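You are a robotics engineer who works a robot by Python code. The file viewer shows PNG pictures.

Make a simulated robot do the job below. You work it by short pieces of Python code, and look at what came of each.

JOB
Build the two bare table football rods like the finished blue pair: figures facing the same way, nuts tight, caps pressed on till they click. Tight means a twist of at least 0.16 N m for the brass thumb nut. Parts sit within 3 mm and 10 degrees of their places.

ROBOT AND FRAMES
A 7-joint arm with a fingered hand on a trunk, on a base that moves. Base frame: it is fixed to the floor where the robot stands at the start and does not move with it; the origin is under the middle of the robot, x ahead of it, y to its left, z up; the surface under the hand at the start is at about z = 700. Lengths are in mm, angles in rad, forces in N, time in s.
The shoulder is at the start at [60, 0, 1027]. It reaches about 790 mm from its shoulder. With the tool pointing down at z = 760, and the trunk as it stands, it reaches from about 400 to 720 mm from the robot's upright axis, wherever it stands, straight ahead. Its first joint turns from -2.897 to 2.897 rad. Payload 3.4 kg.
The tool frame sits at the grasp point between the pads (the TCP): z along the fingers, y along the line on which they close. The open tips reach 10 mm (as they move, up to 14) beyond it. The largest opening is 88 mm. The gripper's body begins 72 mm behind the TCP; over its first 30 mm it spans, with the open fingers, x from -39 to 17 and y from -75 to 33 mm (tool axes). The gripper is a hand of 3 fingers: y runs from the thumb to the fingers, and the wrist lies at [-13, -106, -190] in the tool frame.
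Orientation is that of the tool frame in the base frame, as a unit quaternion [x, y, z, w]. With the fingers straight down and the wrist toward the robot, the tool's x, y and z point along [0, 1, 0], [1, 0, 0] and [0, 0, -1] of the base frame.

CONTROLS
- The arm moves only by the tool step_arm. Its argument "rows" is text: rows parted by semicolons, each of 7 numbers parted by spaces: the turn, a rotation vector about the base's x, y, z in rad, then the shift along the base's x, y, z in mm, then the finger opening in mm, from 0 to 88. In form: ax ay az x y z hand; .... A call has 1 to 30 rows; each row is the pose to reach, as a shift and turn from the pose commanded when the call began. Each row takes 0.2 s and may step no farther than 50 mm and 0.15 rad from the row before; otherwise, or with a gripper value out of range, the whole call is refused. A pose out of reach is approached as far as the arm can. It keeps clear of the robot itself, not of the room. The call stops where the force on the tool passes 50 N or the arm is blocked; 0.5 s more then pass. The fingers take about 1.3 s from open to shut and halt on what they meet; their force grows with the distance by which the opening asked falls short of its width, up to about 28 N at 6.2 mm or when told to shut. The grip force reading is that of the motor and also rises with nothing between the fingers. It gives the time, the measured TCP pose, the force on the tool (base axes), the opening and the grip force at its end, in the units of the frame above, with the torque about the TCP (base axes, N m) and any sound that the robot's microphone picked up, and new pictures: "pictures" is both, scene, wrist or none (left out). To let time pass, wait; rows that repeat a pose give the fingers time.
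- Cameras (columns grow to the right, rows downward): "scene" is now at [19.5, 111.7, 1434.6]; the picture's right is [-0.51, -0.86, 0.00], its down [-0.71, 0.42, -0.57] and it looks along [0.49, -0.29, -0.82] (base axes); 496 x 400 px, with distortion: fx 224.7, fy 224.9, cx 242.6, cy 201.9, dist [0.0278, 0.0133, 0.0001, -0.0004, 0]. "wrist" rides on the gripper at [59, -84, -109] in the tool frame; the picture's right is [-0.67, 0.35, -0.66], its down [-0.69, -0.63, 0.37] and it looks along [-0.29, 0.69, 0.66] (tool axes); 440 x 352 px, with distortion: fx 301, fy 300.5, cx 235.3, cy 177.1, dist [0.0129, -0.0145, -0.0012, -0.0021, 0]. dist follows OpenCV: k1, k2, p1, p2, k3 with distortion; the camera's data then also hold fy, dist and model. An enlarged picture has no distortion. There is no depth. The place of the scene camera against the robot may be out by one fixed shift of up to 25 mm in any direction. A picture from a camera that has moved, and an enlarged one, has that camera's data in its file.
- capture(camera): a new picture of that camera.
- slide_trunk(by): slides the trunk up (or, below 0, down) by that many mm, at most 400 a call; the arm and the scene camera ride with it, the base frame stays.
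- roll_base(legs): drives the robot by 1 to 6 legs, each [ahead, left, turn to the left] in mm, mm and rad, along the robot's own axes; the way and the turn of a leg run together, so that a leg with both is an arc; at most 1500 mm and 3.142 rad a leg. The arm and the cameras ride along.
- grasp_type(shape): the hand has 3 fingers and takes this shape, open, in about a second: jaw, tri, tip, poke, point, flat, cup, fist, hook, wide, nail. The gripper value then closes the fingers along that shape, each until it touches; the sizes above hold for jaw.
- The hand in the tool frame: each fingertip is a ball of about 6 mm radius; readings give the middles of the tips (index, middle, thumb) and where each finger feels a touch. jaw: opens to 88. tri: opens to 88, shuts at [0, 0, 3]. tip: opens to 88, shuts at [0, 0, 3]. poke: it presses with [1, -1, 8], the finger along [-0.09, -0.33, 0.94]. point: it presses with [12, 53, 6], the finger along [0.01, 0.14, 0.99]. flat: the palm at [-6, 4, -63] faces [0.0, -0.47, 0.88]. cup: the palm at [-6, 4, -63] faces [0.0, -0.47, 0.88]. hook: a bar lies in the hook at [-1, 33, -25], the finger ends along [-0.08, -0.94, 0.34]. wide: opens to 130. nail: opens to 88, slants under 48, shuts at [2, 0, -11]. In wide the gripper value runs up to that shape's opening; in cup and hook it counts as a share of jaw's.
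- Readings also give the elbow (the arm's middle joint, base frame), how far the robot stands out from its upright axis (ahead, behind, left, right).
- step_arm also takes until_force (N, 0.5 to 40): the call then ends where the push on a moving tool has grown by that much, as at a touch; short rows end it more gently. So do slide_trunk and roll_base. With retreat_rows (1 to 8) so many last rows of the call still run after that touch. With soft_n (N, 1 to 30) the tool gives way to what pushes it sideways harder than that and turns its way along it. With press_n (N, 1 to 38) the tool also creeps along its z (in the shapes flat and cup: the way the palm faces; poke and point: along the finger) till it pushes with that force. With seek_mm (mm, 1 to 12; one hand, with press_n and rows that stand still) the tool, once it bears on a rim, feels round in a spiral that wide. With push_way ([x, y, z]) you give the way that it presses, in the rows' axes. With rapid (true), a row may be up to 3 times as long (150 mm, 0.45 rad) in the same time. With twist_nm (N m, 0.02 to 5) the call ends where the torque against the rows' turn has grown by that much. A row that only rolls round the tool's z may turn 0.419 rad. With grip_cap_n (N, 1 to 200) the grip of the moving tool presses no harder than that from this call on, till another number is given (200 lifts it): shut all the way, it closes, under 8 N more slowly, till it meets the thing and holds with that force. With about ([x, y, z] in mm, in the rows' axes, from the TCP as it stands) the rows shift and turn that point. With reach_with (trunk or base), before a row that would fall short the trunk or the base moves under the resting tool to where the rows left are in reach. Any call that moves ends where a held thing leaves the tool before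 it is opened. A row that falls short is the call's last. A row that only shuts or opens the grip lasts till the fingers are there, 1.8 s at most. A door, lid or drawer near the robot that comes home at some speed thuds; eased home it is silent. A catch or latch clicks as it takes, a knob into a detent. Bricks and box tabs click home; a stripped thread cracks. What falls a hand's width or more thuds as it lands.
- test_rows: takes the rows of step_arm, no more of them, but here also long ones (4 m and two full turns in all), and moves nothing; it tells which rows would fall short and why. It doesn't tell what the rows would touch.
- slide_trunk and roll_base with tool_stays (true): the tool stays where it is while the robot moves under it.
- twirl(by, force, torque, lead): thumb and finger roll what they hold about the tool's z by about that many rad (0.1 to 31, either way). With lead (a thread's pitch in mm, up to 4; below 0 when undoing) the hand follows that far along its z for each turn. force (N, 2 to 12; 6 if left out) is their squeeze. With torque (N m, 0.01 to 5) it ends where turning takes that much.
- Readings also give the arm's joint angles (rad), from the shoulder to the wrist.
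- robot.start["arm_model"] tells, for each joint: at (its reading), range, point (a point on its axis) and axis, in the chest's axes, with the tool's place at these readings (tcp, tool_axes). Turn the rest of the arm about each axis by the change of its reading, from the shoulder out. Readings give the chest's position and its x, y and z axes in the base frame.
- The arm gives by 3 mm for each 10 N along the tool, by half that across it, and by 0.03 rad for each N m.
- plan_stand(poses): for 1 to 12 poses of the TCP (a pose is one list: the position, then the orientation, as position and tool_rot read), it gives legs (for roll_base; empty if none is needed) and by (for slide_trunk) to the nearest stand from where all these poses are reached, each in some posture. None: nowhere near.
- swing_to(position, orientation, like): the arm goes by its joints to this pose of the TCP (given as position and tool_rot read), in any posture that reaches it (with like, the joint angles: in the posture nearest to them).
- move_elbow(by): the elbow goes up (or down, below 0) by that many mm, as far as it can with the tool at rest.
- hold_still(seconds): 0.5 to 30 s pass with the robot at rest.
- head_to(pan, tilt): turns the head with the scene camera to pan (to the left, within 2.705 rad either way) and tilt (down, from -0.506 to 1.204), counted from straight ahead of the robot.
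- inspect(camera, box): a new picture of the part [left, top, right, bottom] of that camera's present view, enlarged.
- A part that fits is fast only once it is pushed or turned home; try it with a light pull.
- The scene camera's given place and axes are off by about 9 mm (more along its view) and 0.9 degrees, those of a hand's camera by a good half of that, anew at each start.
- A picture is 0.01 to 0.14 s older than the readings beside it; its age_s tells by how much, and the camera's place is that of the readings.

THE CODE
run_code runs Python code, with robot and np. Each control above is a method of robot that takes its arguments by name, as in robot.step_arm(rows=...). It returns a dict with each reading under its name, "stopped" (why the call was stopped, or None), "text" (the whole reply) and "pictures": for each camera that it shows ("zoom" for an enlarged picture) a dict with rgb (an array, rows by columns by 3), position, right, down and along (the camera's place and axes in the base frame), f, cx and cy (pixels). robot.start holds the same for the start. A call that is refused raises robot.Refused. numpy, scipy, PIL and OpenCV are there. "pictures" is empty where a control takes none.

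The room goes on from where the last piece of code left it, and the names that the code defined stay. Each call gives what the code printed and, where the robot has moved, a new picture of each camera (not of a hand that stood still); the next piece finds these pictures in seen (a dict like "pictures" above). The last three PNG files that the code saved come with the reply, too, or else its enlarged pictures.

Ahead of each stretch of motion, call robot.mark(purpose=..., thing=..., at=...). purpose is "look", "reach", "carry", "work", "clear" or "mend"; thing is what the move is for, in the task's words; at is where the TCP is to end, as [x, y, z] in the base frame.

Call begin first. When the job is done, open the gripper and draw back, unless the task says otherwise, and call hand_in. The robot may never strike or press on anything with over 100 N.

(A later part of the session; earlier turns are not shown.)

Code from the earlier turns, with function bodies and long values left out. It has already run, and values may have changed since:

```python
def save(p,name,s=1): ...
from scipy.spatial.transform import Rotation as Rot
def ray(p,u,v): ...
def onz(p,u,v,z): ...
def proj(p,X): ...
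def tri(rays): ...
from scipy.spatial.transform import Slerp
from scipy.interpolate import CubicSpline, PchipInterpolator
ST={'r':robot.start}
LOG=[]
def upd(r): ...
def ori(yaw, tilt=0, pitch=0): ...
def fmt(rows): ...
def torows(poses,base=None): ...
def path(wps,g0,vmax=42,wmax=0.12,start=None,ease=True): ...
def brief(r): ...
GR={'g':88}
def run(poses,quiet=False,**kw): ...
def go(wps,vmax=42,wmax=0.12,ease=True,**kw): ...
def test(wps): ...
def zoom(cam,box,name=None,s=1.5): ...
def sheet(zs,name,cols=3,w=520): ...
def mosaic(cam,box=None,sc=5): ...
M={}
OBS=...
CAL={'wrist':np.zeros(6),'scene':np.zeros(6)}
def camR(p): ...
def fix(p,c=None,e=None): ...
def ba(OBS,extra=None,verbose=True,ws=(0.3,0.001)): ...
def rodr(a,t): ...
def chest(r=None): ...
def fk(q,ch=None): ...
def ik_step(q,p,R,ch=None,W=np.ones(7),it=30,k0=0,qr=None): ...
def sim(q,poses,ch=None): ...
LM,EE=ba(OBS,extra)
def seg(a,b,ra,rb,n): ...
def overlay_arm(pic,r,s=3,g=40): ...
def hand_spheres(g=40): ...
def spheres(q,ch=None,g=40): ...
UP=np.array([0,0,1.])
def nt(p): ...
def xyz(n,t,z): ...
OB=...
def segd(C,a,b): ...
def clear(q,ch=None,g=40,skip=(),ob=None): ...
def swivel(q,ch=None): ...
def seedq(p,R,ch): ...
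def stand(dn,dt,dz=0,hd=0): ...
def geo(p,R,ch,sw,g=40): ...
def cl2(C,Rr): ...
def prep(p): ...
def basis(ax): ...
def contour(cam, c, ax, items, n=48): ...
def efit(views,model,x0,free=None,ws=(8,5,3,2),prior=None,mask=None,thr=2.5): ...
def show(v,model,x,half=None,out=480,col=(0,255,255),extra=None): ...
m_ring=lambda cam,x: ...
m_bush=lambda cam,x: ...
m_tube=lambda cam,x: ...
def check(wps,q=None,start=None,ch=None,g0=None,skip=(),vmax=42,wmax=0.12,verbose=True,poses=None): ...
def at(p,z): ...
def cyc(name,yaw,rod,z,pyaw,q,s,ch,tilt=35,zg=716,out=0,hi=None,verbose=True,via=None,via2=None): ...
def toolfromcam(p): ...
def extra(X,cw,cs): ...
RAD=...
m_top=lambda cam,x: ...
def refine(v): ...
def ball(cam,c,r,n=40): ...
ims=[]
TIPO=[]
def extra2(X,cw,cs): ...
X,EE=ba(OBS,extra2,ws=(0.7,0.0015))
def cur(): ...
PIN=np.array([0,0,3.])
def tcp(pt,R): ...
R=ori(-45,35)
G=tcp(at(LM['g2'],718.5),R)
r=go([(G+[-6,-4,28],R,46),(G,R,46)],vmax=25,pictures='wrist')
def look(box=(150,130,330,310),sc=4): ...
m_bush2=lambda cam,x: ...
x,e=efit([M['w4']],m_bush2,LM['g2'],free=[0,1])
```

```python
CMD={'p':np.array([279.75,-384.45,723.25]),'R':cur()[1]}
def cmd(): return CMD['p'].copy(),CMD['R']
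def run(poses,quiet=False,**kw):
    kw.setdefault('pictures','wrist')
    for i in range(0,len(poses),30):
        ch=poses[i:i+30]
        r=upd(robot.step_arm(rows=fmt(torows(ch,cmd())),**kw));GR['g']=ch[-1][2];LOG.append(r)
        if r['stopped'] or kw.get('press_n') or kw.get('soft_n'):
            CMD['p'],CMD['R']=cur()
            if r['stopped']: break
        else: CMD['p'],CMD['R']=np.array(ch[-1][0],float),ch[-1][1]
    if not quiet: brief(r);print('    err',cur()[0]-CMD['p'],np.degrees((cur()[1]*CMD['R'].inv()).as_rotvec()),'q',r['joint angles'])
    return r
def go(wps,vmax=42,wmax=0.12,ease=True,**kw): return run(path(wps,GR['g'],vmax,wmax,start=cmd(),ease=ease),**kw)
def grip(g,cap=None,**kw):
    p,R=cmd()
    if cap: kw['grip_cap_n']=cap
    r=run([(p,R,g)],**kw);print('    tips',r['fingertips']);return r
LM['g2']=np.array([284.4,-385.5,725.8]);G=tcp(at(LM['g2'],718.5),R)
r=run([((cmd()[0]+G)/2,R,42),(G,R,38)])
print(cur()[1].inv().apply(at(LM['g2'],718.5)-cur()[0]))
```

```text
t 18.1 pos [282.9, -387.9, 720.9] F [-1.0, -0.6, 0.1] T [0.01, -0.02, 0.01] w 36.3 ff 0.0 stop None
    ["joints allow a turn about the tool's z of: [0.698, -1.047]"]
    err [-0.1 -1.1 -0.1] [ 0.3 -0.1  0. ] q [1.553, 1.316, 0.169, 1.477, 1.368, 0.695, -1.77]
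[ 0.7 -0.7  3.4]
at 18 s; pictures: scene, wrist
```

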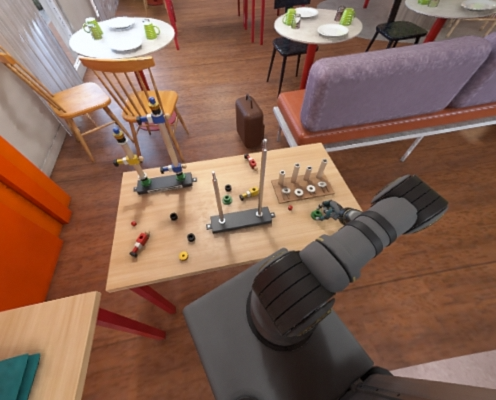

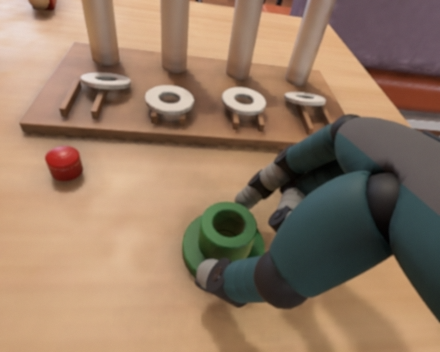

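```python
r=grip(0,cap=10);print(r['text'])
m_bushA=lambda cam,x:contour(cam,x[:3],[x[3],x[4],1],[('c',13.5,0,'all'),('c',8.2,0,'all'),('c',22,-18,'front'),('c',22,-25,'front'),('s',13.5,-16,-2)])
def handmask(k,cam,P,uv):
    # drop points hidden behind the thumb and fingers
    p,R=cam['tool'];tips=np.array(cam['tips']);ok=np.ones(len(P),bool);o=cam['position'];D=P-o;L=np.linalg.norm(D,axis=1);D=D/L[:,None]
    th=tips[2];S=seg(th,[0,th[1]*0.75-14,-18],7.5,11,6)+seg([0,th[1]*0.75-14,-18],[0,-38,-50],11,14,7)+seg([0,-38,-50],[0,-35,-85],16,20,4)+seg(tips[0],tips[0]+[0,12,-25],7,9,5)
    for c,rr in S:
        c=p+R.apply(c)-o;t=D@c;d=np.linalg.norm(c-t[:,None]*D,axis=1);ok&=~((d<rr)&(t<L+rr))
    return ok
M['w4']=look();x,e=efit([M['w4']],m_bushA,[*LM['g2'],0,0],mask=handmask,prior=lambda x:np.r_[(x[2]-725.8)/0.3,x[3:]/0.03]);print(x[:3],np.degrees(x[3:]),e,'in tool',cur()[1].inv().apply(x[:3]-[0,0,7.3]-cur()[0]))
save(show(M['w4'],m_bushA,x,out=700),'a.png')
```

```text
t 19.8 pos [282.9, -388.0, 720.9] F [-0.7, -0.3, 0.0] T [0.01, 0.01, 0.01] w 21.3 ff 10.0 stop None
    ['mean force: [-0.11, -0.14, 0.2]', 'touch: [[1.3, 12.5, 2.5], -, [-0.4, -13.4, 1.8]]', "joints allow a turn about the tool's z of: [0.698, -1.047]"]
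    err [-0.1 -1.2 -0. ] [ 0.2 -0.1 -0. ] q [1.553, 1.316, 0.169, 1.477, 1.368, 0.693, -1.77]
    tips [[0.8, 15.5, 2.9], [-7.0, -3.7, -45.2], [-1.0, -18.3, 2.1]]
t: 19.8
position: [282.9, -388.0, 720.9]
tool_rot: [0.881, 0.365, 0.28, -0.116]
force: [-0.7, -0.3, 0.0]
mean force: [-0.11, -0.14, 0.2]
wrist_torque: [0.01, 0.01, 0.01]
width: 21.3
finger_force: 10.0
shape: tip
fingertips: [[0.8, 15.5, 2.9], [-7.0, -3.7, -45.2], [-1.0, -18.3, 2.1]]
touch: [[1.3, 12.5, 2.5], -, [-0.4, -13.4, 1.8]]
joint angles: [1.553, 1.316, 0.169, 1.477, 1.368, 0.693, -1.77]
elbow: [67.4, -261.0, 1147.4]
joints allow a turn about the tool's z of: [0.698, -1.047]
trunk travel left (down, up): [-585.0, 5.0]
robot x, y, heading: [0.3, -2.5, -0.004]
stands out: [307.0, 245.0, 237.0, 453.0]
chest position: [-1.3, -0.8, 1110.2]
chest axes: [[1.0, 0.0, 0.0008], [0.0, 1.0, 0.0004], [-0.0008, -0.0004, 1.0]]
head pan, tilt: [-0.536, 0.97]
[ 285.6 -385.7  725.9] [-0.4 -0.5] (0.47, 112, 168) in tool [1.3 0.3 3.8]
at 20 s; pictures: scene, wrist, a.png
```

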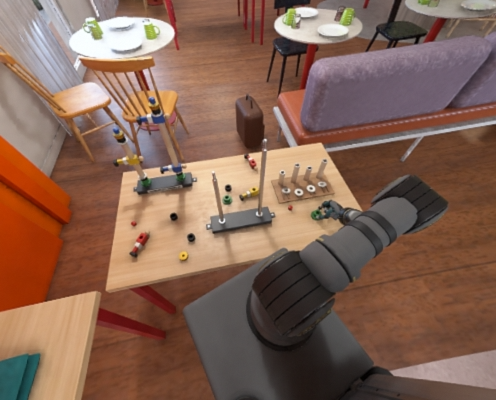

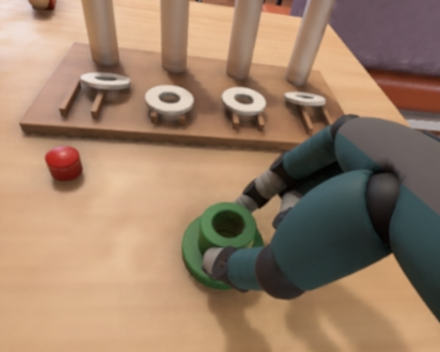

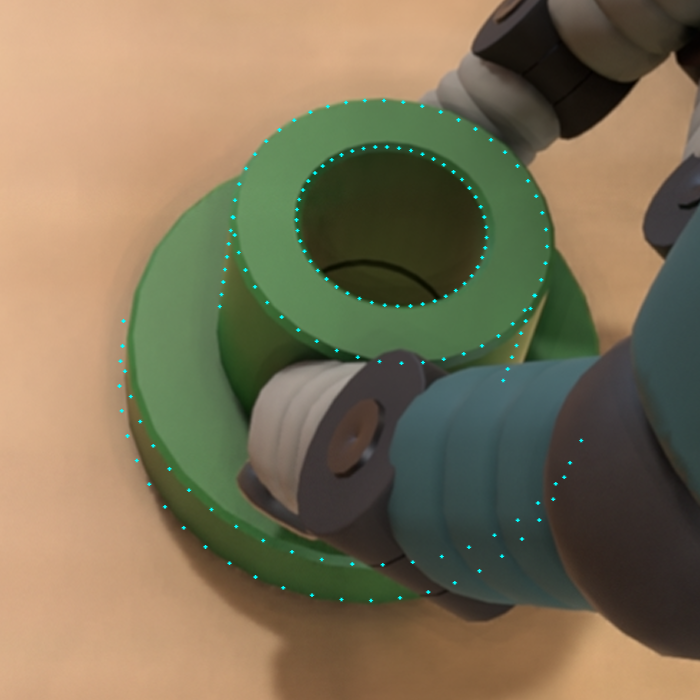

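```python
RS=LM['RS'];RT=LM['RT']
OB['RS']=(at(RS,700),at(RS,1002),8);OB['RT']=(at(RT,700),at(RT,1092),8)
Rp=ori(-10,35);H=tcp(at(RT,1128),Rp)
wps=[(cmd()[0]+[0,0,90],R,0),(np.array([345,-290,1060.]),ori(-20,35),0),(H+[-12,-45,18],Rp,0),(H,Rp,0)]
check(wps,start=cmd(),g0=25)
robot.mark(purpose='carry',thing='green bush onto the tall rod',at=[float(v) for v in at(RT,752)])
r=go(wps)
M['w5']=mosaic('wrist',None,4);M['s5']=mosaic('scene',[200,85,330,230],6)
save(M['s5'],'a.png');save(M['w5'],'b.png',0.7)
```

```text
n 15 clear (19.2, 'RT', 40, 14) margin 0.67 err 0.0 dq 0.14 sw -2 q [1.19, 0.08, 0.29, 1.89, 0.91, 1.17, -0.9]
t 23.3 pos [400.8, -184.3, 1131.4] F [-0.2, -0.7, 0.4] T [-0.02, 0.01, 0.02] w 20.5 ff 9.5 stop None
    ['touch: [[-0.1, 12.6, 2.6], -, [0.6, -13.4, 2.2]]', "joints allow a turn about the tool's z of: [2.443, -1.745]"]
    err [ 1.2 -1.8  0.8] [-0.1  0.2 -0.2] q [1.161, 0.091, 0.255, 1.876, 0.906, 1.171, -0.89]
at 23 s; pictures: scene, wrist, a.png, b.png
```

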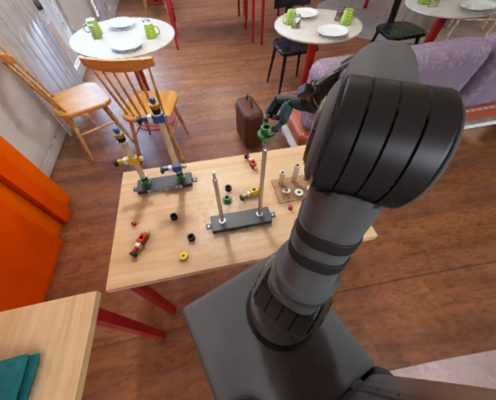

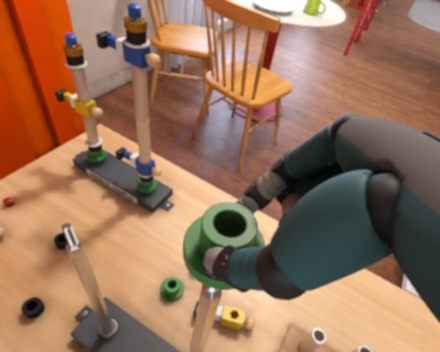

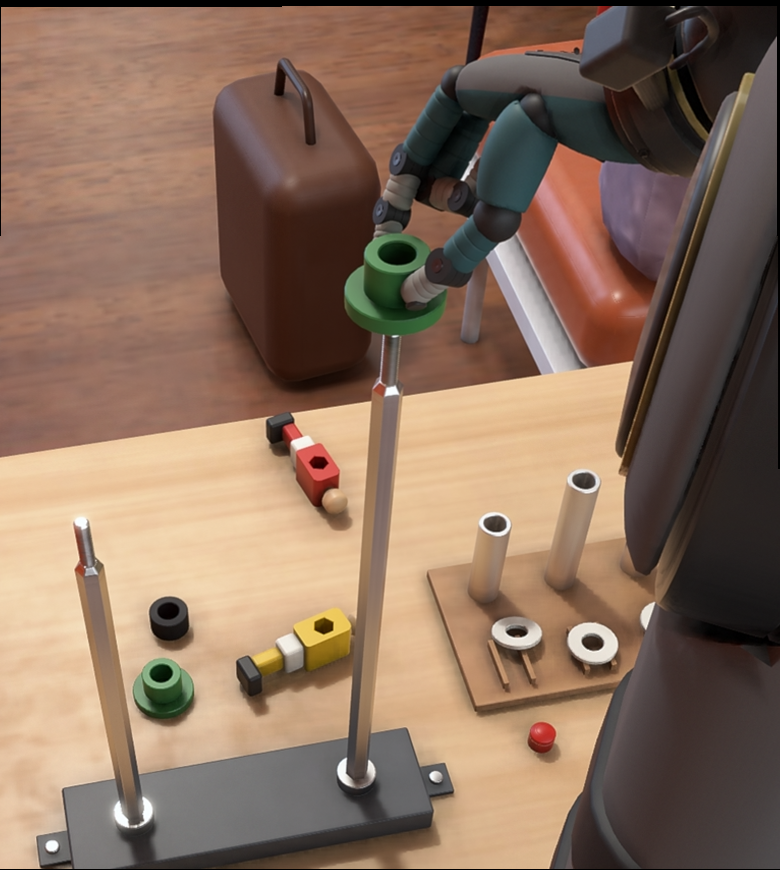

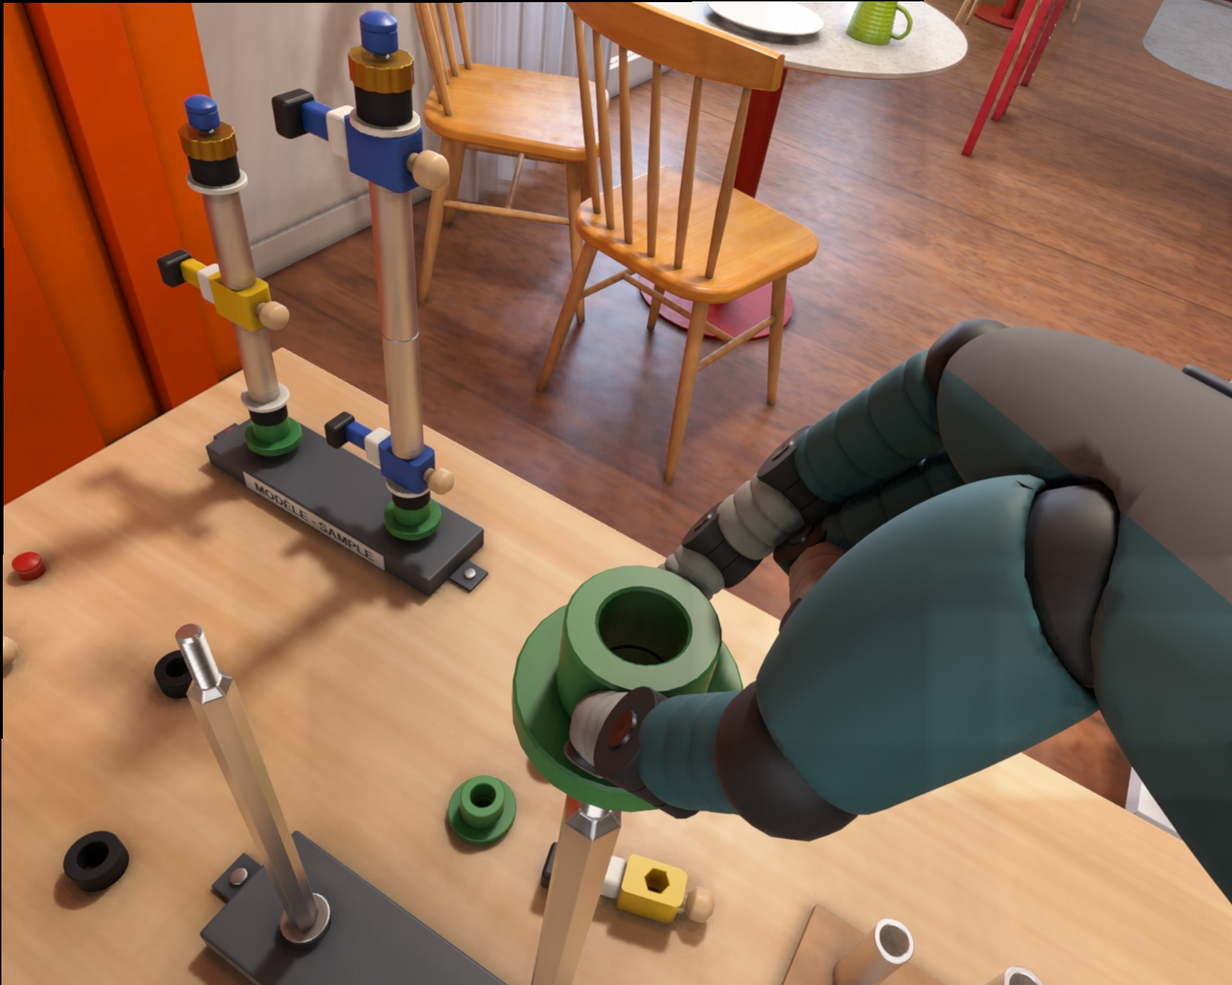

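```python
def hexrod(cam,xy,Rc,phi,z0,z1,n=24,inner=False):
    a=np.radians(phi+60*np.arange(6));V=np.c_[xy[0]+Rc*np.cos(a),xy[1]+Rc*np.sin(a)];o=cam['position'][:2];d=np.array(xy)-o
    ang=np.cross(d,V-o)/((V-o)@d);idx=[ang.argmin(),ang.argmax()];P=[np.c_[np.tile(V[i],(n,1)),np.linspace(z0,z1,n)] for i in idx]
    return np.vstack(P),np.tile(UP,(2*n,1))
def cat(*a): return np.vstack([x[0] for x in a]),np.vstack([x[1] for x in a])
def rodmodel(top,z0=760):
    return lambda cam,x:cat(hexrod(cam,x[:2],x[2],x[3],z0,top-36),contour(cam,at(x,top),UP,[('s',x[4],-22,-4,8)]))
ims=[]
for nm,V in (('RT',['w2','s2','s3','w5']),('RS',['w1','w2','s1','s2','s3','w5'])):
    top=LM[nm][2];mod=rodmodel(top)
    x,e=efit([M[v] for v in V],mod,[*LM[nm][:2],7.2,-19.4+90,4],ws=(4,3,2),mask=lambda k,cam,P,uv:handmask(k,cam,P,uv) if cam['cam']=='wrist' else P[:,2]>0);print(nm,x.round(2).tolist(),e)
    for v in V[:1]+V[-3:]: ims.append(show(M[v],rodmodel(top,top-70),x,extra=[at(x,top)]))
sheet(ims,'a.png',4,400)
def sm(k,cam,P,uv): return handmask(k,cam,P,uv)
x,e=efit([M['w5'],M['s5']],m_bushA,[401.5,-181,1136,0,0],mask=sm,prior=lambda x:x[3:]/0.05);print(x[:3],np.degrees(x[3:]),e)
pw,Rw=toolfromcam(M['w5']);print('in tool',Rw.inv().apply(x[:3]-[0,0,7.3]-pw))
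sheet([show(M[v],m_bushA,x) for v in ('w5','s5')],'b.png')
```

```text
RT [399.7, -181.6, 7.42, 70.2, 3.84] (0.23, 195, 261)
RS [450.19, -40.13, 7.43, 70.25, 3.88] (0.2, 354, 389)
[ 400.8 -181.9 1139. ] [1.7 0.1] (0.27, 180, 327)
in tool [ 3.6 -0.7  1.7]
at 23 s; pictures: a.png, b.png
```

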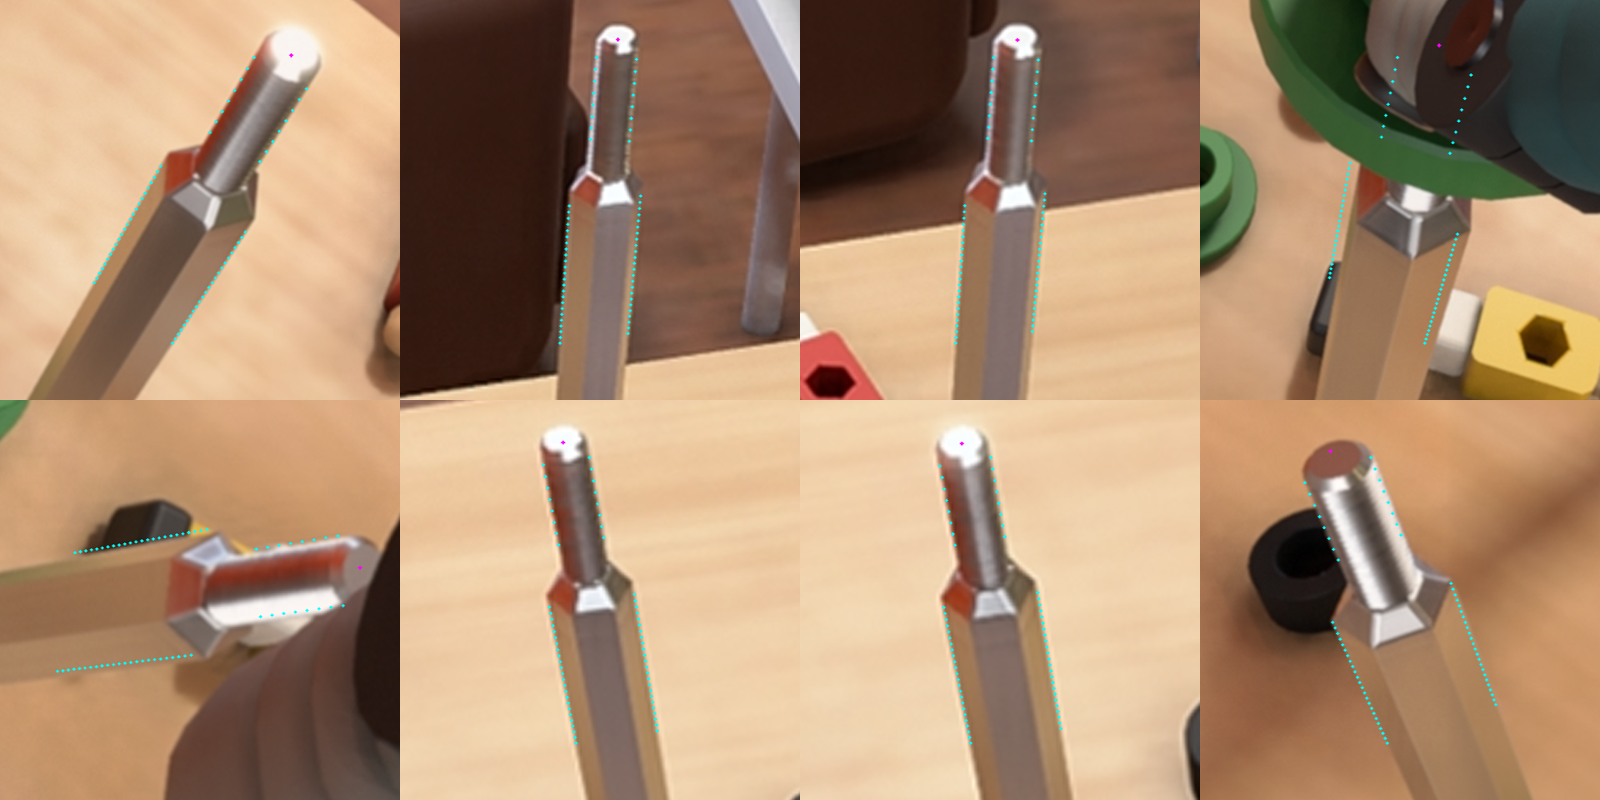

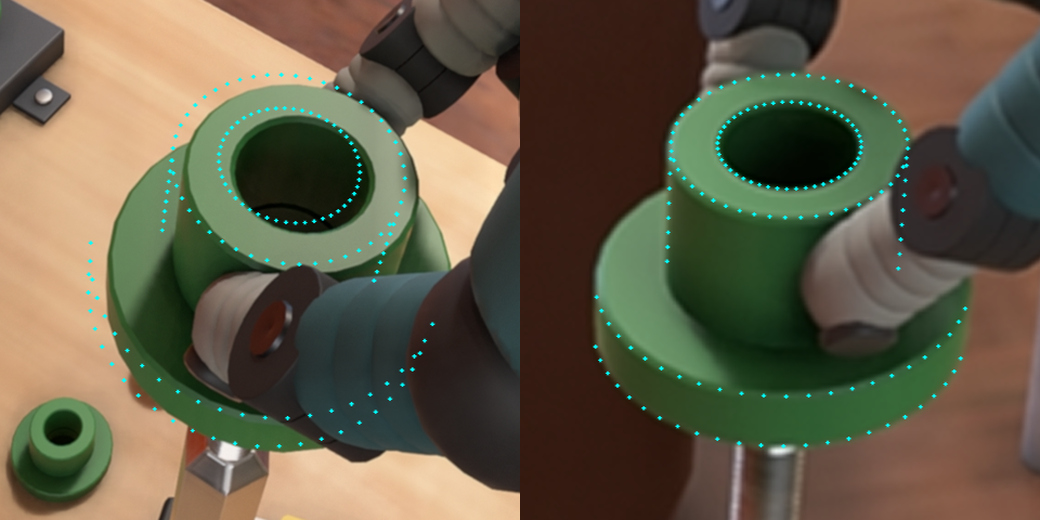

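```python
RT=LM['RT']=np.array([399.7,-181.6,1099.3]);RS=LM['RS']=np.array([450.2,-40.1,1009.0])
p=cmd()[0]+[-1.1,0.6,0]
r=go([(p+[0,0,-8],Rp,0),(at(p,1070),Rp,0)],vmax=10,until_force=4,pictures='both')
print(r['fingertips'])
sheet([zoom('scene',[240,120,290,160]),zoom('wrist',[160,170,310,290])],'a.png')
```

```text
t 26.3 pos [399.2, -181.6, 1068.7] F [0.5, -0.8, 0.7] T [0.03, 0.0, 0.0] w 21.6 ff 9.9 stop None
    ['touch: [[-0.3, 13.2, 2.7], -, [-1.2, -12.4, 1.2]]', "joints allow a turn about the tool's z of: [2.793, -1.92]"]
    err [ 0.9 -0.1 -0.5] [-0.   0.2  0. ] q [1.152, 0.169, 0.248, 1.995, 0.965, 1.051, -1.063]
[[0.5, 16.4, 2.7], [-7.0, -1.6, -48.5], [-0.5, -17.0, 2.3]]
at 26 s; pictures: scene, wrist, a.png
```

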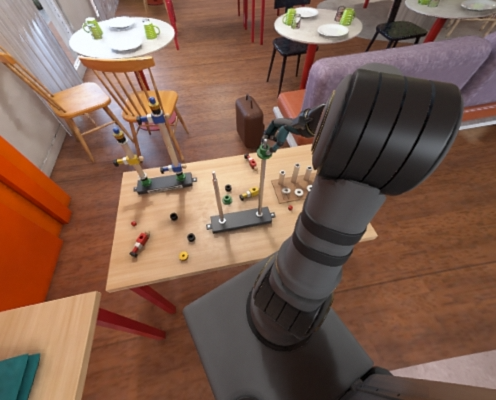

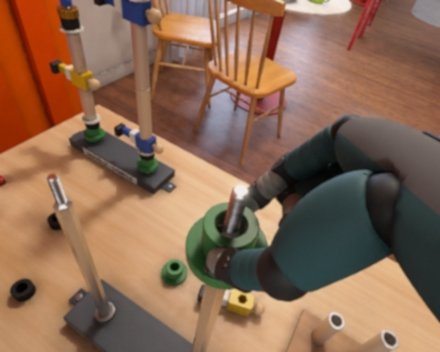

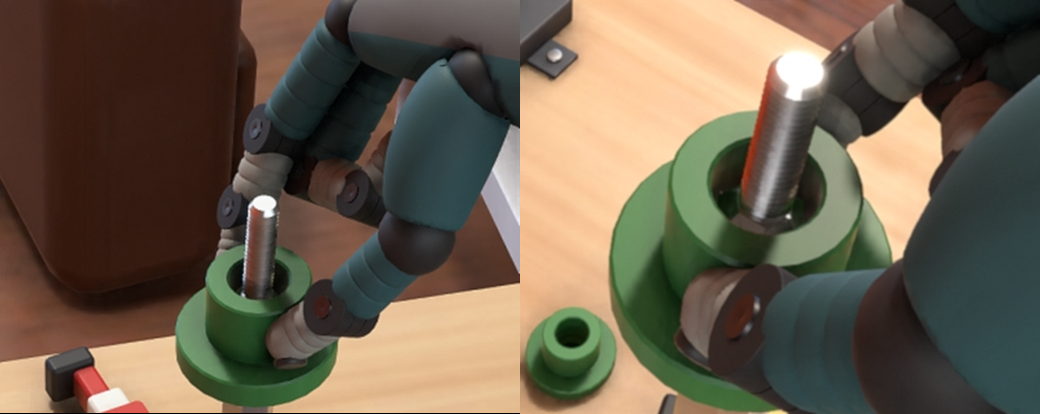

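```python
p=cmd()[0]
r=go([(at(p,768),Rp,0)],vmax=20)
print(r['fingertips'])
if not r['stopped'] and np.linalg.norm(r['force'])<8:
    r=go([(at(p,748),Rp,0)],vmax=3,ease=False,until_force=2.5,pictures='both');print(r['fingertips'])
sheet([zoom('scene',[235,190,285,230]),zoom('wrist',[160,170,310,290])],'a.png')
```

```text
t 30.2 pos [398.7, -183.0, 769.5] F [-0.3, -0.9, -0.1] T [0.0, 0.0, -0.02] w 21.6 ff 9.5 stop None
    ['touch: [[-0.3, 12.7, 2.8], -, [0.3, -13.5, 1.8]]', "joints allow a turn about the tool's z of: [3.665, -2.094]"]
    err [ 0.6 -0.6  1.5] [0.  0.2 0.1] q [1.216, 1.094, 0.311, 1.834, 1.257, 0.613, -1.874]
[[0.5, 16.4, 2.7], [-7.0, -1.6, -48.5], [0.6, -16.8, 1.3]]
t 32.3 pos [398.8, -182.8, 752.0] F [-0.1, 1.2, 1.3] T [0.01, 0.01, 0.0] w 22.0 ff 10.1 stop stopped in row 7: the force on the tool changed by as much as was asked; the commanded pose now lies on the row's line, as far along as the tool got
    ['touch: [[-0.7, 13.9, 2.9], -, [0.7, -13.3, 1.5]]', "joints allow a turn about the tool's z of: [3.491, -1.745]", "stopped in row 7: the force on the tool changed by as much as was asked; the commanded pose now lies on the row's line, as far along as the tool got"]
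    err [0. 0. 0.] [0. 0. 0.] q [1.218, 1.161, 0.307, 1.789, 1.26, 0.606, -1.904]
[[0.5, 16.4, 2.7], [-7.0, -1.6, -48.5], [0.6, -16.8, 1.3]]
at 32 s; pictures: scene, wrist, a.png
```

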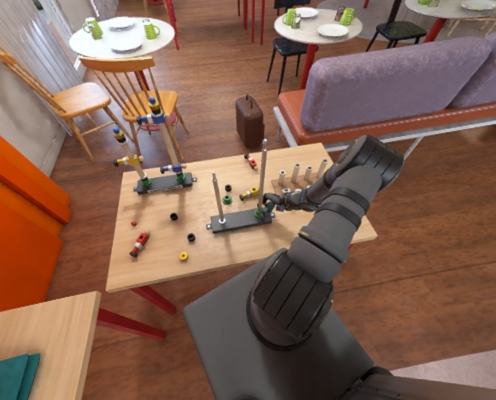

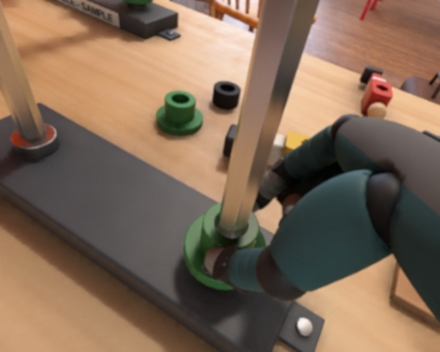

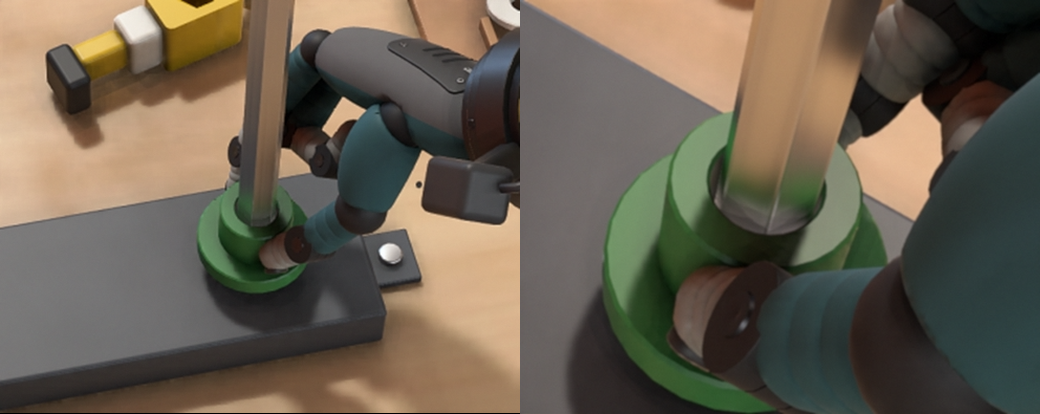

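```python
CMD['p']=at(p,752.0);CMD['R']=Rp
def run(poses,quiet=False,**kw):
    kw.setdefault('pictures','wrist')
    for i in range(0,len(poses),30):
        ch=poses[i:i+30];b=cmd()
        r=upd(robot.step_arm(rows=fmt(torows(ch,b)),**kw));GR['g']=ch[-1][2];LOG.append(r)
        if r['stopped'] and "on the row's line" in r['stopped'] and not kw.get('press_n') and not kw.get('soft_n'):
            import re;k=int(re.search(r'row (\d+)',r['stopped']).group(1))-1;a=b[0] if k==0 else np.array(ch[k-1][0]);d=np.array(ch[k][0])-a;m=cur()[0]
            CMD['p']=a+d*((m-a)@d)/(d@d+1e-9);CMD['R']=ch[k][1];break
        if r['stopped'] or kw.get('press_n') or kw.get('soft_n'):
            CMD['p'],CMD['R']=cur()
            if r['stopped']: break
        else: CMD['p'],CMD['R']=np.array(ch[-1][0],float),ch[-1][1]
    if not quiet: brief(r);print('    err',cur()[0]-CMD['p'],np.degrees((cur()[1]*CMD['R'].inv()).as_rotvec()),'q',r['joint angles'],'tips',r['fingertips'][0],r['fingertips'][2])
    return r
def brief(r):
    print('t',r['t'],'pos',r['position'],'F',r.get('force'),'T',r.get('wrist_torque'),'w',r.get('width'),'ff',r.get('finger_force'),'stop',r['stopped'])
    known=('t:','position','tool_rot','force:','wrist_torque','width','finger_force','shape','fingertips','joint angles','elbow','trunk travel','robot x','stands out','chest','head pan','joints allow','stopped in row')
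    ex=[l for l in r['text'].split('\n') if not l.startswith(known)]
    if ex: print('   ',ex)
def grip(g,cap=None,**kw):
    p,R=cmd()
    if cap: kw['grip_cap_n']=cap
    return run([(p,R,g)],**kw)
def path(wps,g0,vmax=42,wmax=0.12,start=None,ease=True):
    p0,r0=start if start is not None else cmd()
    P=np.array([p0]+[w[0] for w in wps],float);Rs=Rot.concatenate([r0]+[w[1] for w in wps]);G=[g0]+[w[2] for w in wps]
    c=[0]
    for i in range(1,len(P)):
        c.append(c[-1]+max(np.linalg.norm(P[i]-P[i-1])/vmax,(Rs[i]*Rs[i-1].inv()).magnitude()/wmax,1e-3))
    c=np.array(c);f=PchipInterpolator(c,P);sl=Slerp(c,Rs)
    s=np.linspace(0,c[-1],600);Q=f(s);RR=sl(s)
    d=np.maximum(np.linalg.norm(np.diff(Q,axis=0),axis=1)/vmax,(RR[1:]*RR[:-1].inv()).magnitude()/wmax);L=np.r_[0,np.cumsum(d+1e-9)]
    if not ease: w=np.ones(max(1,int(np.ceil(L[-1]))))
    elif L[-1]>3.2: w=np.r_[0.3,0.7,np.ones(int(np.ceil(L[-1]-2.2))),0.7,0.38,0.12]
    elif L[-1]>1.2: w=np.r_[0.5,np.ones(int(np.ceil(L[-1]-1.2))),0.5,0.2]
    else: w=np.array([0.85,0.4])
    t=np.cumsum(w)/w.sum()*L[-1];ss=np.clip(np.interp(t,L,s),0,c[-1])
    return [(f(x),sl(x),float(np.interp(x,c,G))) for x in ss]
def side(R):
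    d=-R.apply([1,0,0]);d[2]=0;return d/np.linalg.norm(d)
robot.mark(purpose='clear',thing='green bush',at=[float(v) for v in cmd()[0]+side(Rp)*45+[0,0,25]])
grip(42)
R=ori(-45,35);G=tcp(at(LM['D'],711),R)
wps=[(cmd()[0]+side(Rp)*45+[0,0,25],Rp,44),(np.array([335,-380,785.]),ori(-35,35),46),(G+[0,0,26],R,46)]
check(wps,start=cmd(),skip=('RT',))
robot.mark(purpose='reach',thing='black bumper',at=[float(v) for v in G])
r=go(wps)
m_bump=lambda cam,x:contour(cam,x[:3],[x[3],x[4],1],[('c',14.2,0,'all'),('c',8,0,'all'),('c',14.2,-17.3,'front'),('s',14.2,-15,-2)])
def boxat(cam,P,half):
    p=dict(ST['r']['pictures']['wrist'] if cam=='wrist' else robot.capture(camera='scene')['pictures']['scene'],cam=cam);u=proj(fix(p),P);return (u[0]-half,u[1]-half,u[0]+half,u[1]+half)
def findpart(P,model,half=50,ws=(20,12,6,3,2),free=(0,1)):
    v=look(boxat('wrist',P,half));x,e=efit([v],model,[*P,0,0],free=list(free),ws=ws,mask=handmask);print('found',x[:3],'shift',x[:3]-P,e);return x,v
x,v=findpart(LM['D'],m_bump);save(show(v,m_bump,x),'a.png')
```

```text
t 34.1 pos [398.9, -182.9, 751.7] F [-0.7, 0.2, -0.1] T [0.03, 0.0, -0.02] w 41.1 ff 0.1 stop None
    ['mean force: [0.15, 0.16, 0.51]']
    err [ 0.7 -0.6 -0.6] [-0.   0.2 -0. ] q [1.218, 1.161, 0.307, 1.789, 1.26, 0.604, -1.904] tips [-1.0, 25.8, 2.6] [-0.5, -28.3, 2.1]
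n 11 clear (139.2, 'RS', 32, 0) margin 0.65 err 0.0 dq 0.13 sw -4 q [1.44, 1.41, 0.06, 1.12, 1.24, 0.81, -1.44]
t 36.8 pos [301.8, -453.0, 738.1] F [0.4, -0.7, 0.2] T [-0.02, 0.01, -0.01] w 44.5 ff 0.1 stop None
    err [ 0.6  1.2 -2.1] [ 0.3  0.1 -0.2] q [1.443, 1.407, 0.075, 1.121, 1.229, 0.799, -1.428] tips [-0.1, 28.7, 2.9] [-0.2, -29.0, 2.3]
found [ 300.  -452.9  717.6] shift [-1.7  0.7  0. ] (0.29, 63, 138)
at 37 s; pictures: scene, wrist, a.png
```

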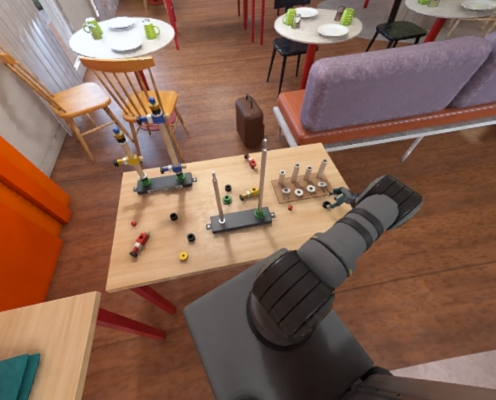

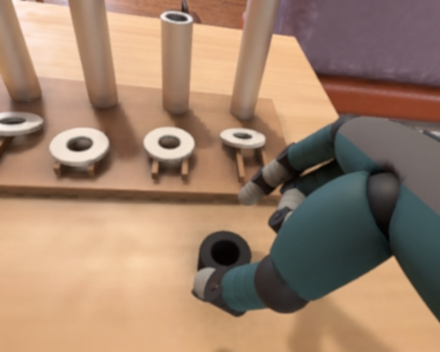

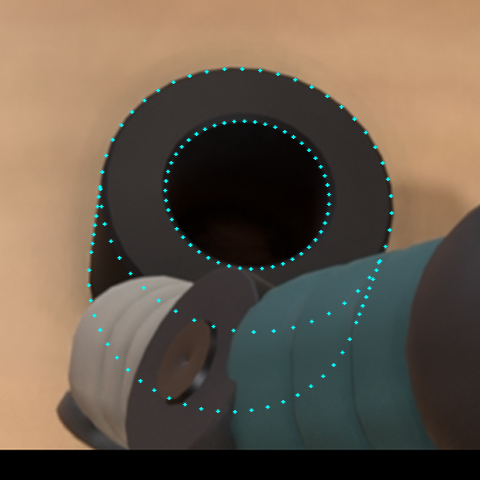

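```python
def intool(v,P):
    pw,Rw=toolfromcam(v);return Rw.inv().apply(np.array(P)-pw)
def settle(P,zg,R,model,g,tolx=1.8,toly=1.5,half=50,vmax=14):
    G=tcp(at(P,zg),R);r=go([(G,R,g)],vmax=vmax)
    x,v=findpart(np.array(P),model,half,ws=(12,6,3,2));pw,Rw=toolfromcam(v)
    d=at(x,zg)-(pw+Rw.apply(PIN));ex=-side(R)@d;ey=R.apply([0,1,0])@d;print('offset across %.1f along pinch %.1f height %.1f'%(ex,ey,d[2]))
    if max(abs(ex),abs(ey))>5: print('too far, look');return x,v,False
    if abs(ex)>tolx or abs(ey)>toly:
        d[2]=0;run([(cmd()[0]+d*0.8,R,g)])
    return x,v,True
x,v,ok=settle(np.array([300.6,-453.1,717.6]),711,R,m_bump,40)
if ok: r=grip(0,cap=10)
def heldfit(model,P0,half=55,zs=0.4,ts=0.05):
    v=look(boxat('wrist',P0,half));x,e=efit([v],model,[*P0,0,0],ws=(14,7,3,2),mask=handmask,prior=lambda x:np.r_[(x[2]-P0[2])/zs*3,x[3:]/ts])
    print('held',x[:3],'tilt',np.degrees(x[3:]),e,'tool',intool(v,x[:3]));return x,v
x,v=heldfit(m_bump,x[:3]);save(show(v,m_bump,x),'a.png')
```

```text
t 37.9 pos [297.8, -453.0, 711.3] F [-0.5, 1.2, -0.3] T [-0.01, -0.03, -0.01] w 39.8 ff 0.1 stop None
    err [-1.5  1.1 -1.8] [ 0.2  0.1 -0.3] q [1.445, 1.504, 0.077, 1.028, 1.227, 0.801, -1.436] tips [0.4, 26.2, 2.7] [0.3, -27.5, 2.2]
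found [ 301.8 -453.9  717.6] shift [ 1.2 -0.8  0. ] (0.52, 108, 138)
offset across 0.8 along pinch 3.0 height 1.5
t 38.6 pos [300.5, -454.0, 709.8] F [0.4, -0.6, -0.1] T [0.03, -0.01, 0.03] w 39.8 ff 0.0 stop None
    err [-1.6  0.6 -3.3] [ 0.1  0.2 -0.3] q [1.438, 1.513, 0.075, 1.011, 1.223, 0.801, -1.426] tips [0.4, 26.2, 2.7] [0.3, -27.5, 2.2]
t 40.3 pos [300.9, -454.4, 710.1] F [-0.3, -1.2, -0.3] T [0.01, -0.03, -0.02] w 23.6 ff 10.0 stop None
    ['mean force: [-0.06, 0.09, 0.13]', 'touch: [[1.2, 12.0, 2.7], -, [0.2, -14.3, 1.8]]']
    err [-1.2  0.3 -3. ] [ 0.1  0.2 -0.3] q [1.438, 1.513, 0.075, 1.011, 1.223, 0.801, -1.422] tips [1.3, 16.2, 2.4] [-0.1, -19.3, 2.1]
held [ 299.6 -454.   719.1] tilt [0.9 0.1] (0.39, 101, 144) tool [ 5.9 -1.8 -6. ]
at 40 s; pictures: scene, wrist, a.png
```

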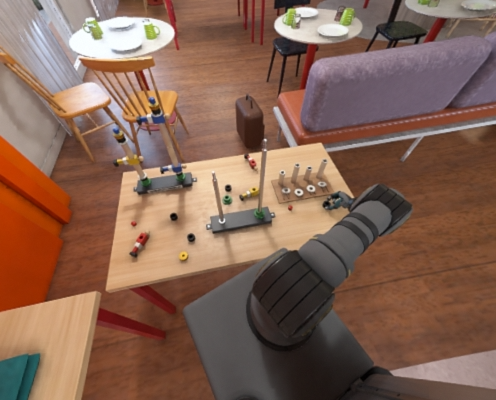

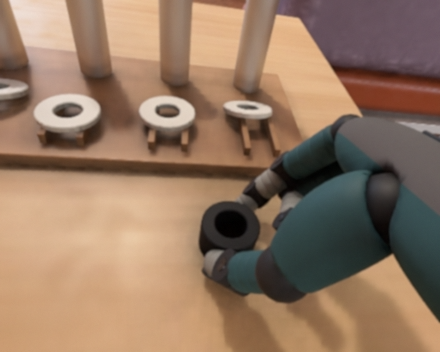

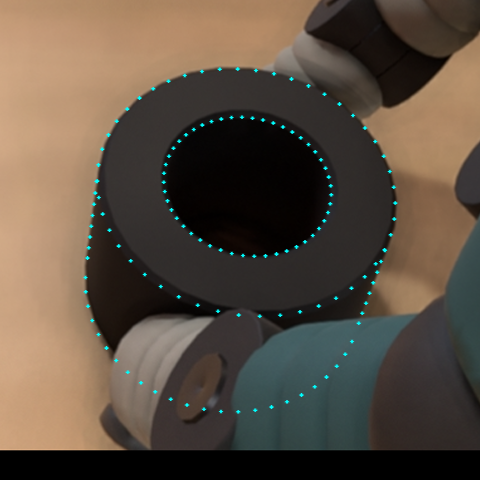

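```python
HELD={'top':intool(v,x[:3]),'model':m_bump,'h':17.3,'ax':R.inv().apply(UP)}
def hover(rod,Rp,gap=10):
    return at(rod,rod[2]+gap+HELD['h'])-Rp.apply(HELD['top'])
def align(rod,half=55,sh=16,name='a.png'):
    p,Rc=cur();P0=p+Rc.apply(HELD['top']);a=Rc.apply(HELD['ax']);a=a/a[2];model=HELD['model'];tips=np.array(ST['r']['fingertips'])
    v=look(boxat('wrist',P0,half));pw,Rw=toolfromcam(v);ym=(tips[0,1]+tips[2,1])/2
    def pr(x):
        t=Rw.inv().apply(x[:3]-pw);return np.r_[(t-HELD['top'])/[0.5,0.15,0.5],(x[3:5]-a[:2])/0.05]
    x,e=efit([v],model,[*(pw+Rw.apply(HELD['top'])),a[0],a[1]],ws=(14,7,3,2),mask=handmask,prior=pr)
    top=Rw.inv().apply(x[:3]-pw);ax=np.array([x[3],x[4],1]);ax/=np.linalg.norm(ax)
    print('in tool',top,'was',HELD['top'],'tips mid %.1f'%ym,'tilt',np.degrees(x[3:5]),e)
    HELD['top']=top;HELD['ax']=Rw.inv().apply(ax)
    b=p+Rc.apply(top)-ax*HELD['h'];d=(b-rod);print('bottom - rod tip (by arm)',d)
    s=mosaic('scene',boxat('scene',b,sh+HELD['h']*0.2),6)
    xs,es=efit([s],model,[*(p+Rc.apply(top)),x[3],x[4]],free=[0,1,2],ws=(6,3,2),mask=handmask,prior=lambda y:(y[:3]-(p+Rc.apply(top)))/0.6);print('by scene',xs[:3]-ax*HELD['h']-rod,es)
    rodpts=[at(rod,rod[2]-k) for k in range(0,40,5)]
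    sheet([show(v,model,x,extra=rodpts),show(s,model,xs,extra=rodpts,half=sh*6*0.9+HELD['h']*0.8)],name)
    return d,xs[:3]-ax*HELD['h']-rod
H=hover(RT,Rp)
wps=[(cmd()[0]+[0,0,90],R,0),(np.array([350,-310,1050.]),ori(-20,35),0),(H+[-10,-40,16],Rp,0),(H,Rp,0)]
check(wps,start=cmd(),g0=25)
robot.mark(purpose='carry',thing='black bumper onto the tall rod',at=[float(v) for v in at(RT,766)])
r=go(wps)
d,ds=align(RT)
```

```text
n 17 clear (8.3, 'RT', 40, 16) margin 0.60 err 0.0 dq 0.13 sw -1 q [1.11, 0.1, 0.2, 1.91, 0.93, 1.15, -0.94]
t 44.1 pos [401.3, -183.7, 1117.7] F [-1.2, 0.3, -0.5] T [-0.01, 0.01, 0.03] w 22.6 ff 9.9 stop None
    ['touch: [[0.8, 12.8, 2.8], -, [0.2, -13.8, 2.0]]']
    err [-0.4 -0.1 -1.3] [ 0.2  0.2 -0.2] q [1.068, 0.105, 0.162, 1.909, 0.93, 1.147, -0.934] tips [1.3, 16.2, 2.4] [0.2, -17.6, 1.7]
in tool [ 5.9 -1.  -5.8] was [ 5.9 -1.8 -6. ] tips mid -0.7 tilt [ 0.9 -0.5] (0.38, 98, 146)
bottom - rod tip (by arm) [ 0.2 -0.   8.5]
by scene [1.4 0.5 8.5] (0.21, 109, 142)
at 44 s; pictures: scene, wrist, a.png
```

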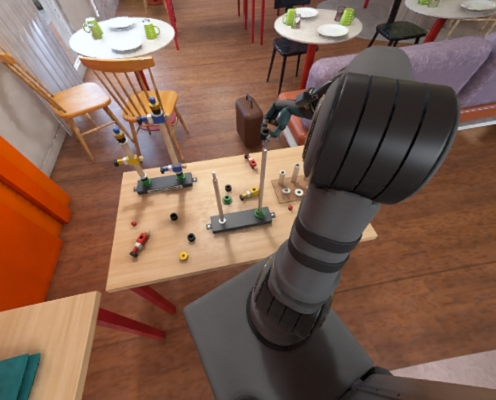

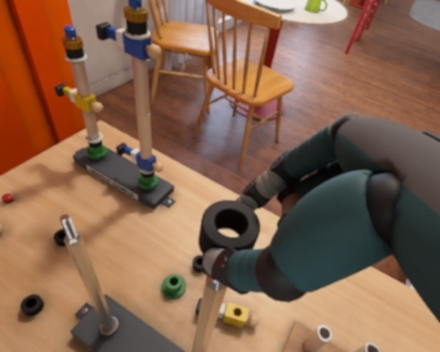

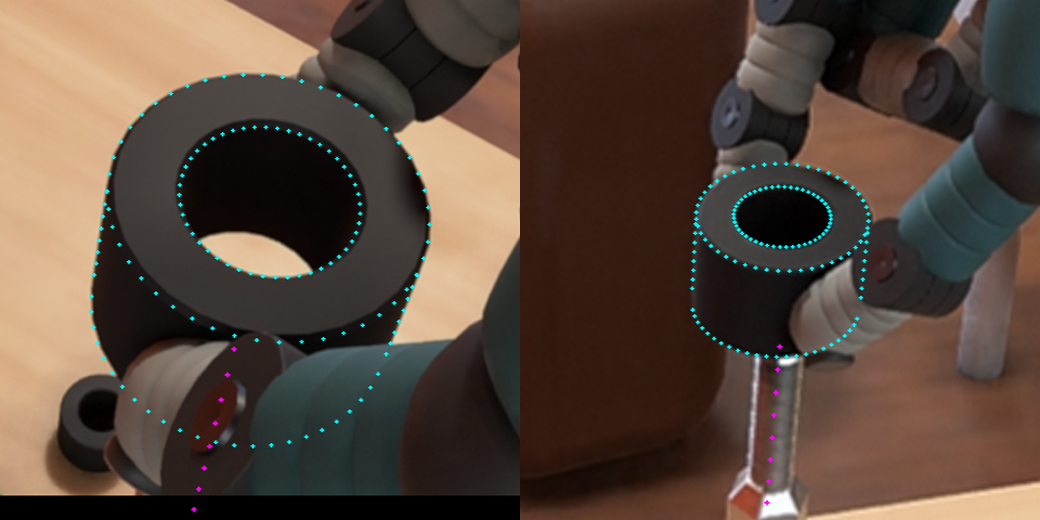

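```python
def thread(rod,zseat,d,Rp=None,enter=42,vmax=24,touch=2.5,fent=4):
    p,Rc=cmd();Rp=Rc if Rp is None else Rp
    p=p-[d[0],d[1],0];off=HELD['h']-Rp.apply(HELD['top'])[2]   # TCP height over the part's bottom
    r=go([(p+[0,0,-5],Rp,0),(at(p,rod[2]-enter+off),Rp,0)],vmax=5,ease=False,until_force=fent)
    if r['stopped']: print('stopped at bottom z',cur()[0][2]-off);return False
    if rod[2]-enter>zseat+18:
        r=go([(at(p,zseat+off+9),Rp,0)],vmax=vmax)
        if r['stopped'] or np.linalg.norm(r['force'])>7: print('force on the way');return False
    r=go([(at(p,zseat+off-5),Rp,0)],vmax=3,ease=False,until_force=touch);print('bottom z',cur()[0][2]-off,'expected',zseat)
    return bool(r['stopped'])
ok=thread(RT,757,(d+ds)/2*0.7)
sheet([zoom('scene',[235,185,285,225]),zoom('wrist',[160,170,310,290])],'a.png')
```

```text
t 46.9 pos [400.6, -184.3, 1067.4] F [0.3, 0.1, -0.1] T [0.01, -0.03, 0.03] w 22.5 ff 10.2 stop None
    ['touch: [[-0.1, 13.2, 2.8], -, [-0.1, -13.4, 2.8]]']
    err [-0.2 -0.3  0.6] [ 0.2  0.2 -0.2] q [1.066, 0.183, 0.157, 1.988, 0.983, 1.054, -1.077] tips [-0.4, 16.5, 2.7] [1.8, -18.6, 1.2]
t 50.3 pos [399.9, -182.5, 773.5] F [-0.3, -0.3, 0.1] T [0.0, 0.0, -0.02] w 22.5 ff 10.3 stop None
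    ['touch: [[0.1, 11.7, 3.1], -, [0.7, -14.0, 2.6]]']
    err [-0.6  0.5 -1.1] [ 0.2  0.2 -0.2] q [1.145, 1.061, 0.236, 1.841, 1.325, 0.672, -1.885] tips [-0.4, 16.5, 2.7] [0.0, -18.3, 1.9]
t 51.7 pos [400.4, -184.6, 768.5] F [1.1, 0.4, 0.2] T [-0.01, -0.02, -0.02] w 23.1 ff 10.4 stop stopped in row 5: the force on the tool changed by as much as was asked; the commanded pose now lies on the row's line, as far along as the tool got
    ['touch: [[0.4, 12.4, 2.9], -, [-0.3, -14.9, 1.9]]']
    err [ 0.3 -1.2  0. ] [ 0.1  0.3 -0.2] q [1.145, 1.082, 0.236, 1.826, 1.326, 0.668, -1.894] tips [-0.5, 14.6, 2.9] [0.0, -18.3, 1.9]
bottom z 759.0804700342774 expected 757
at 52 s; pictures: scene, wrist, a.png
```

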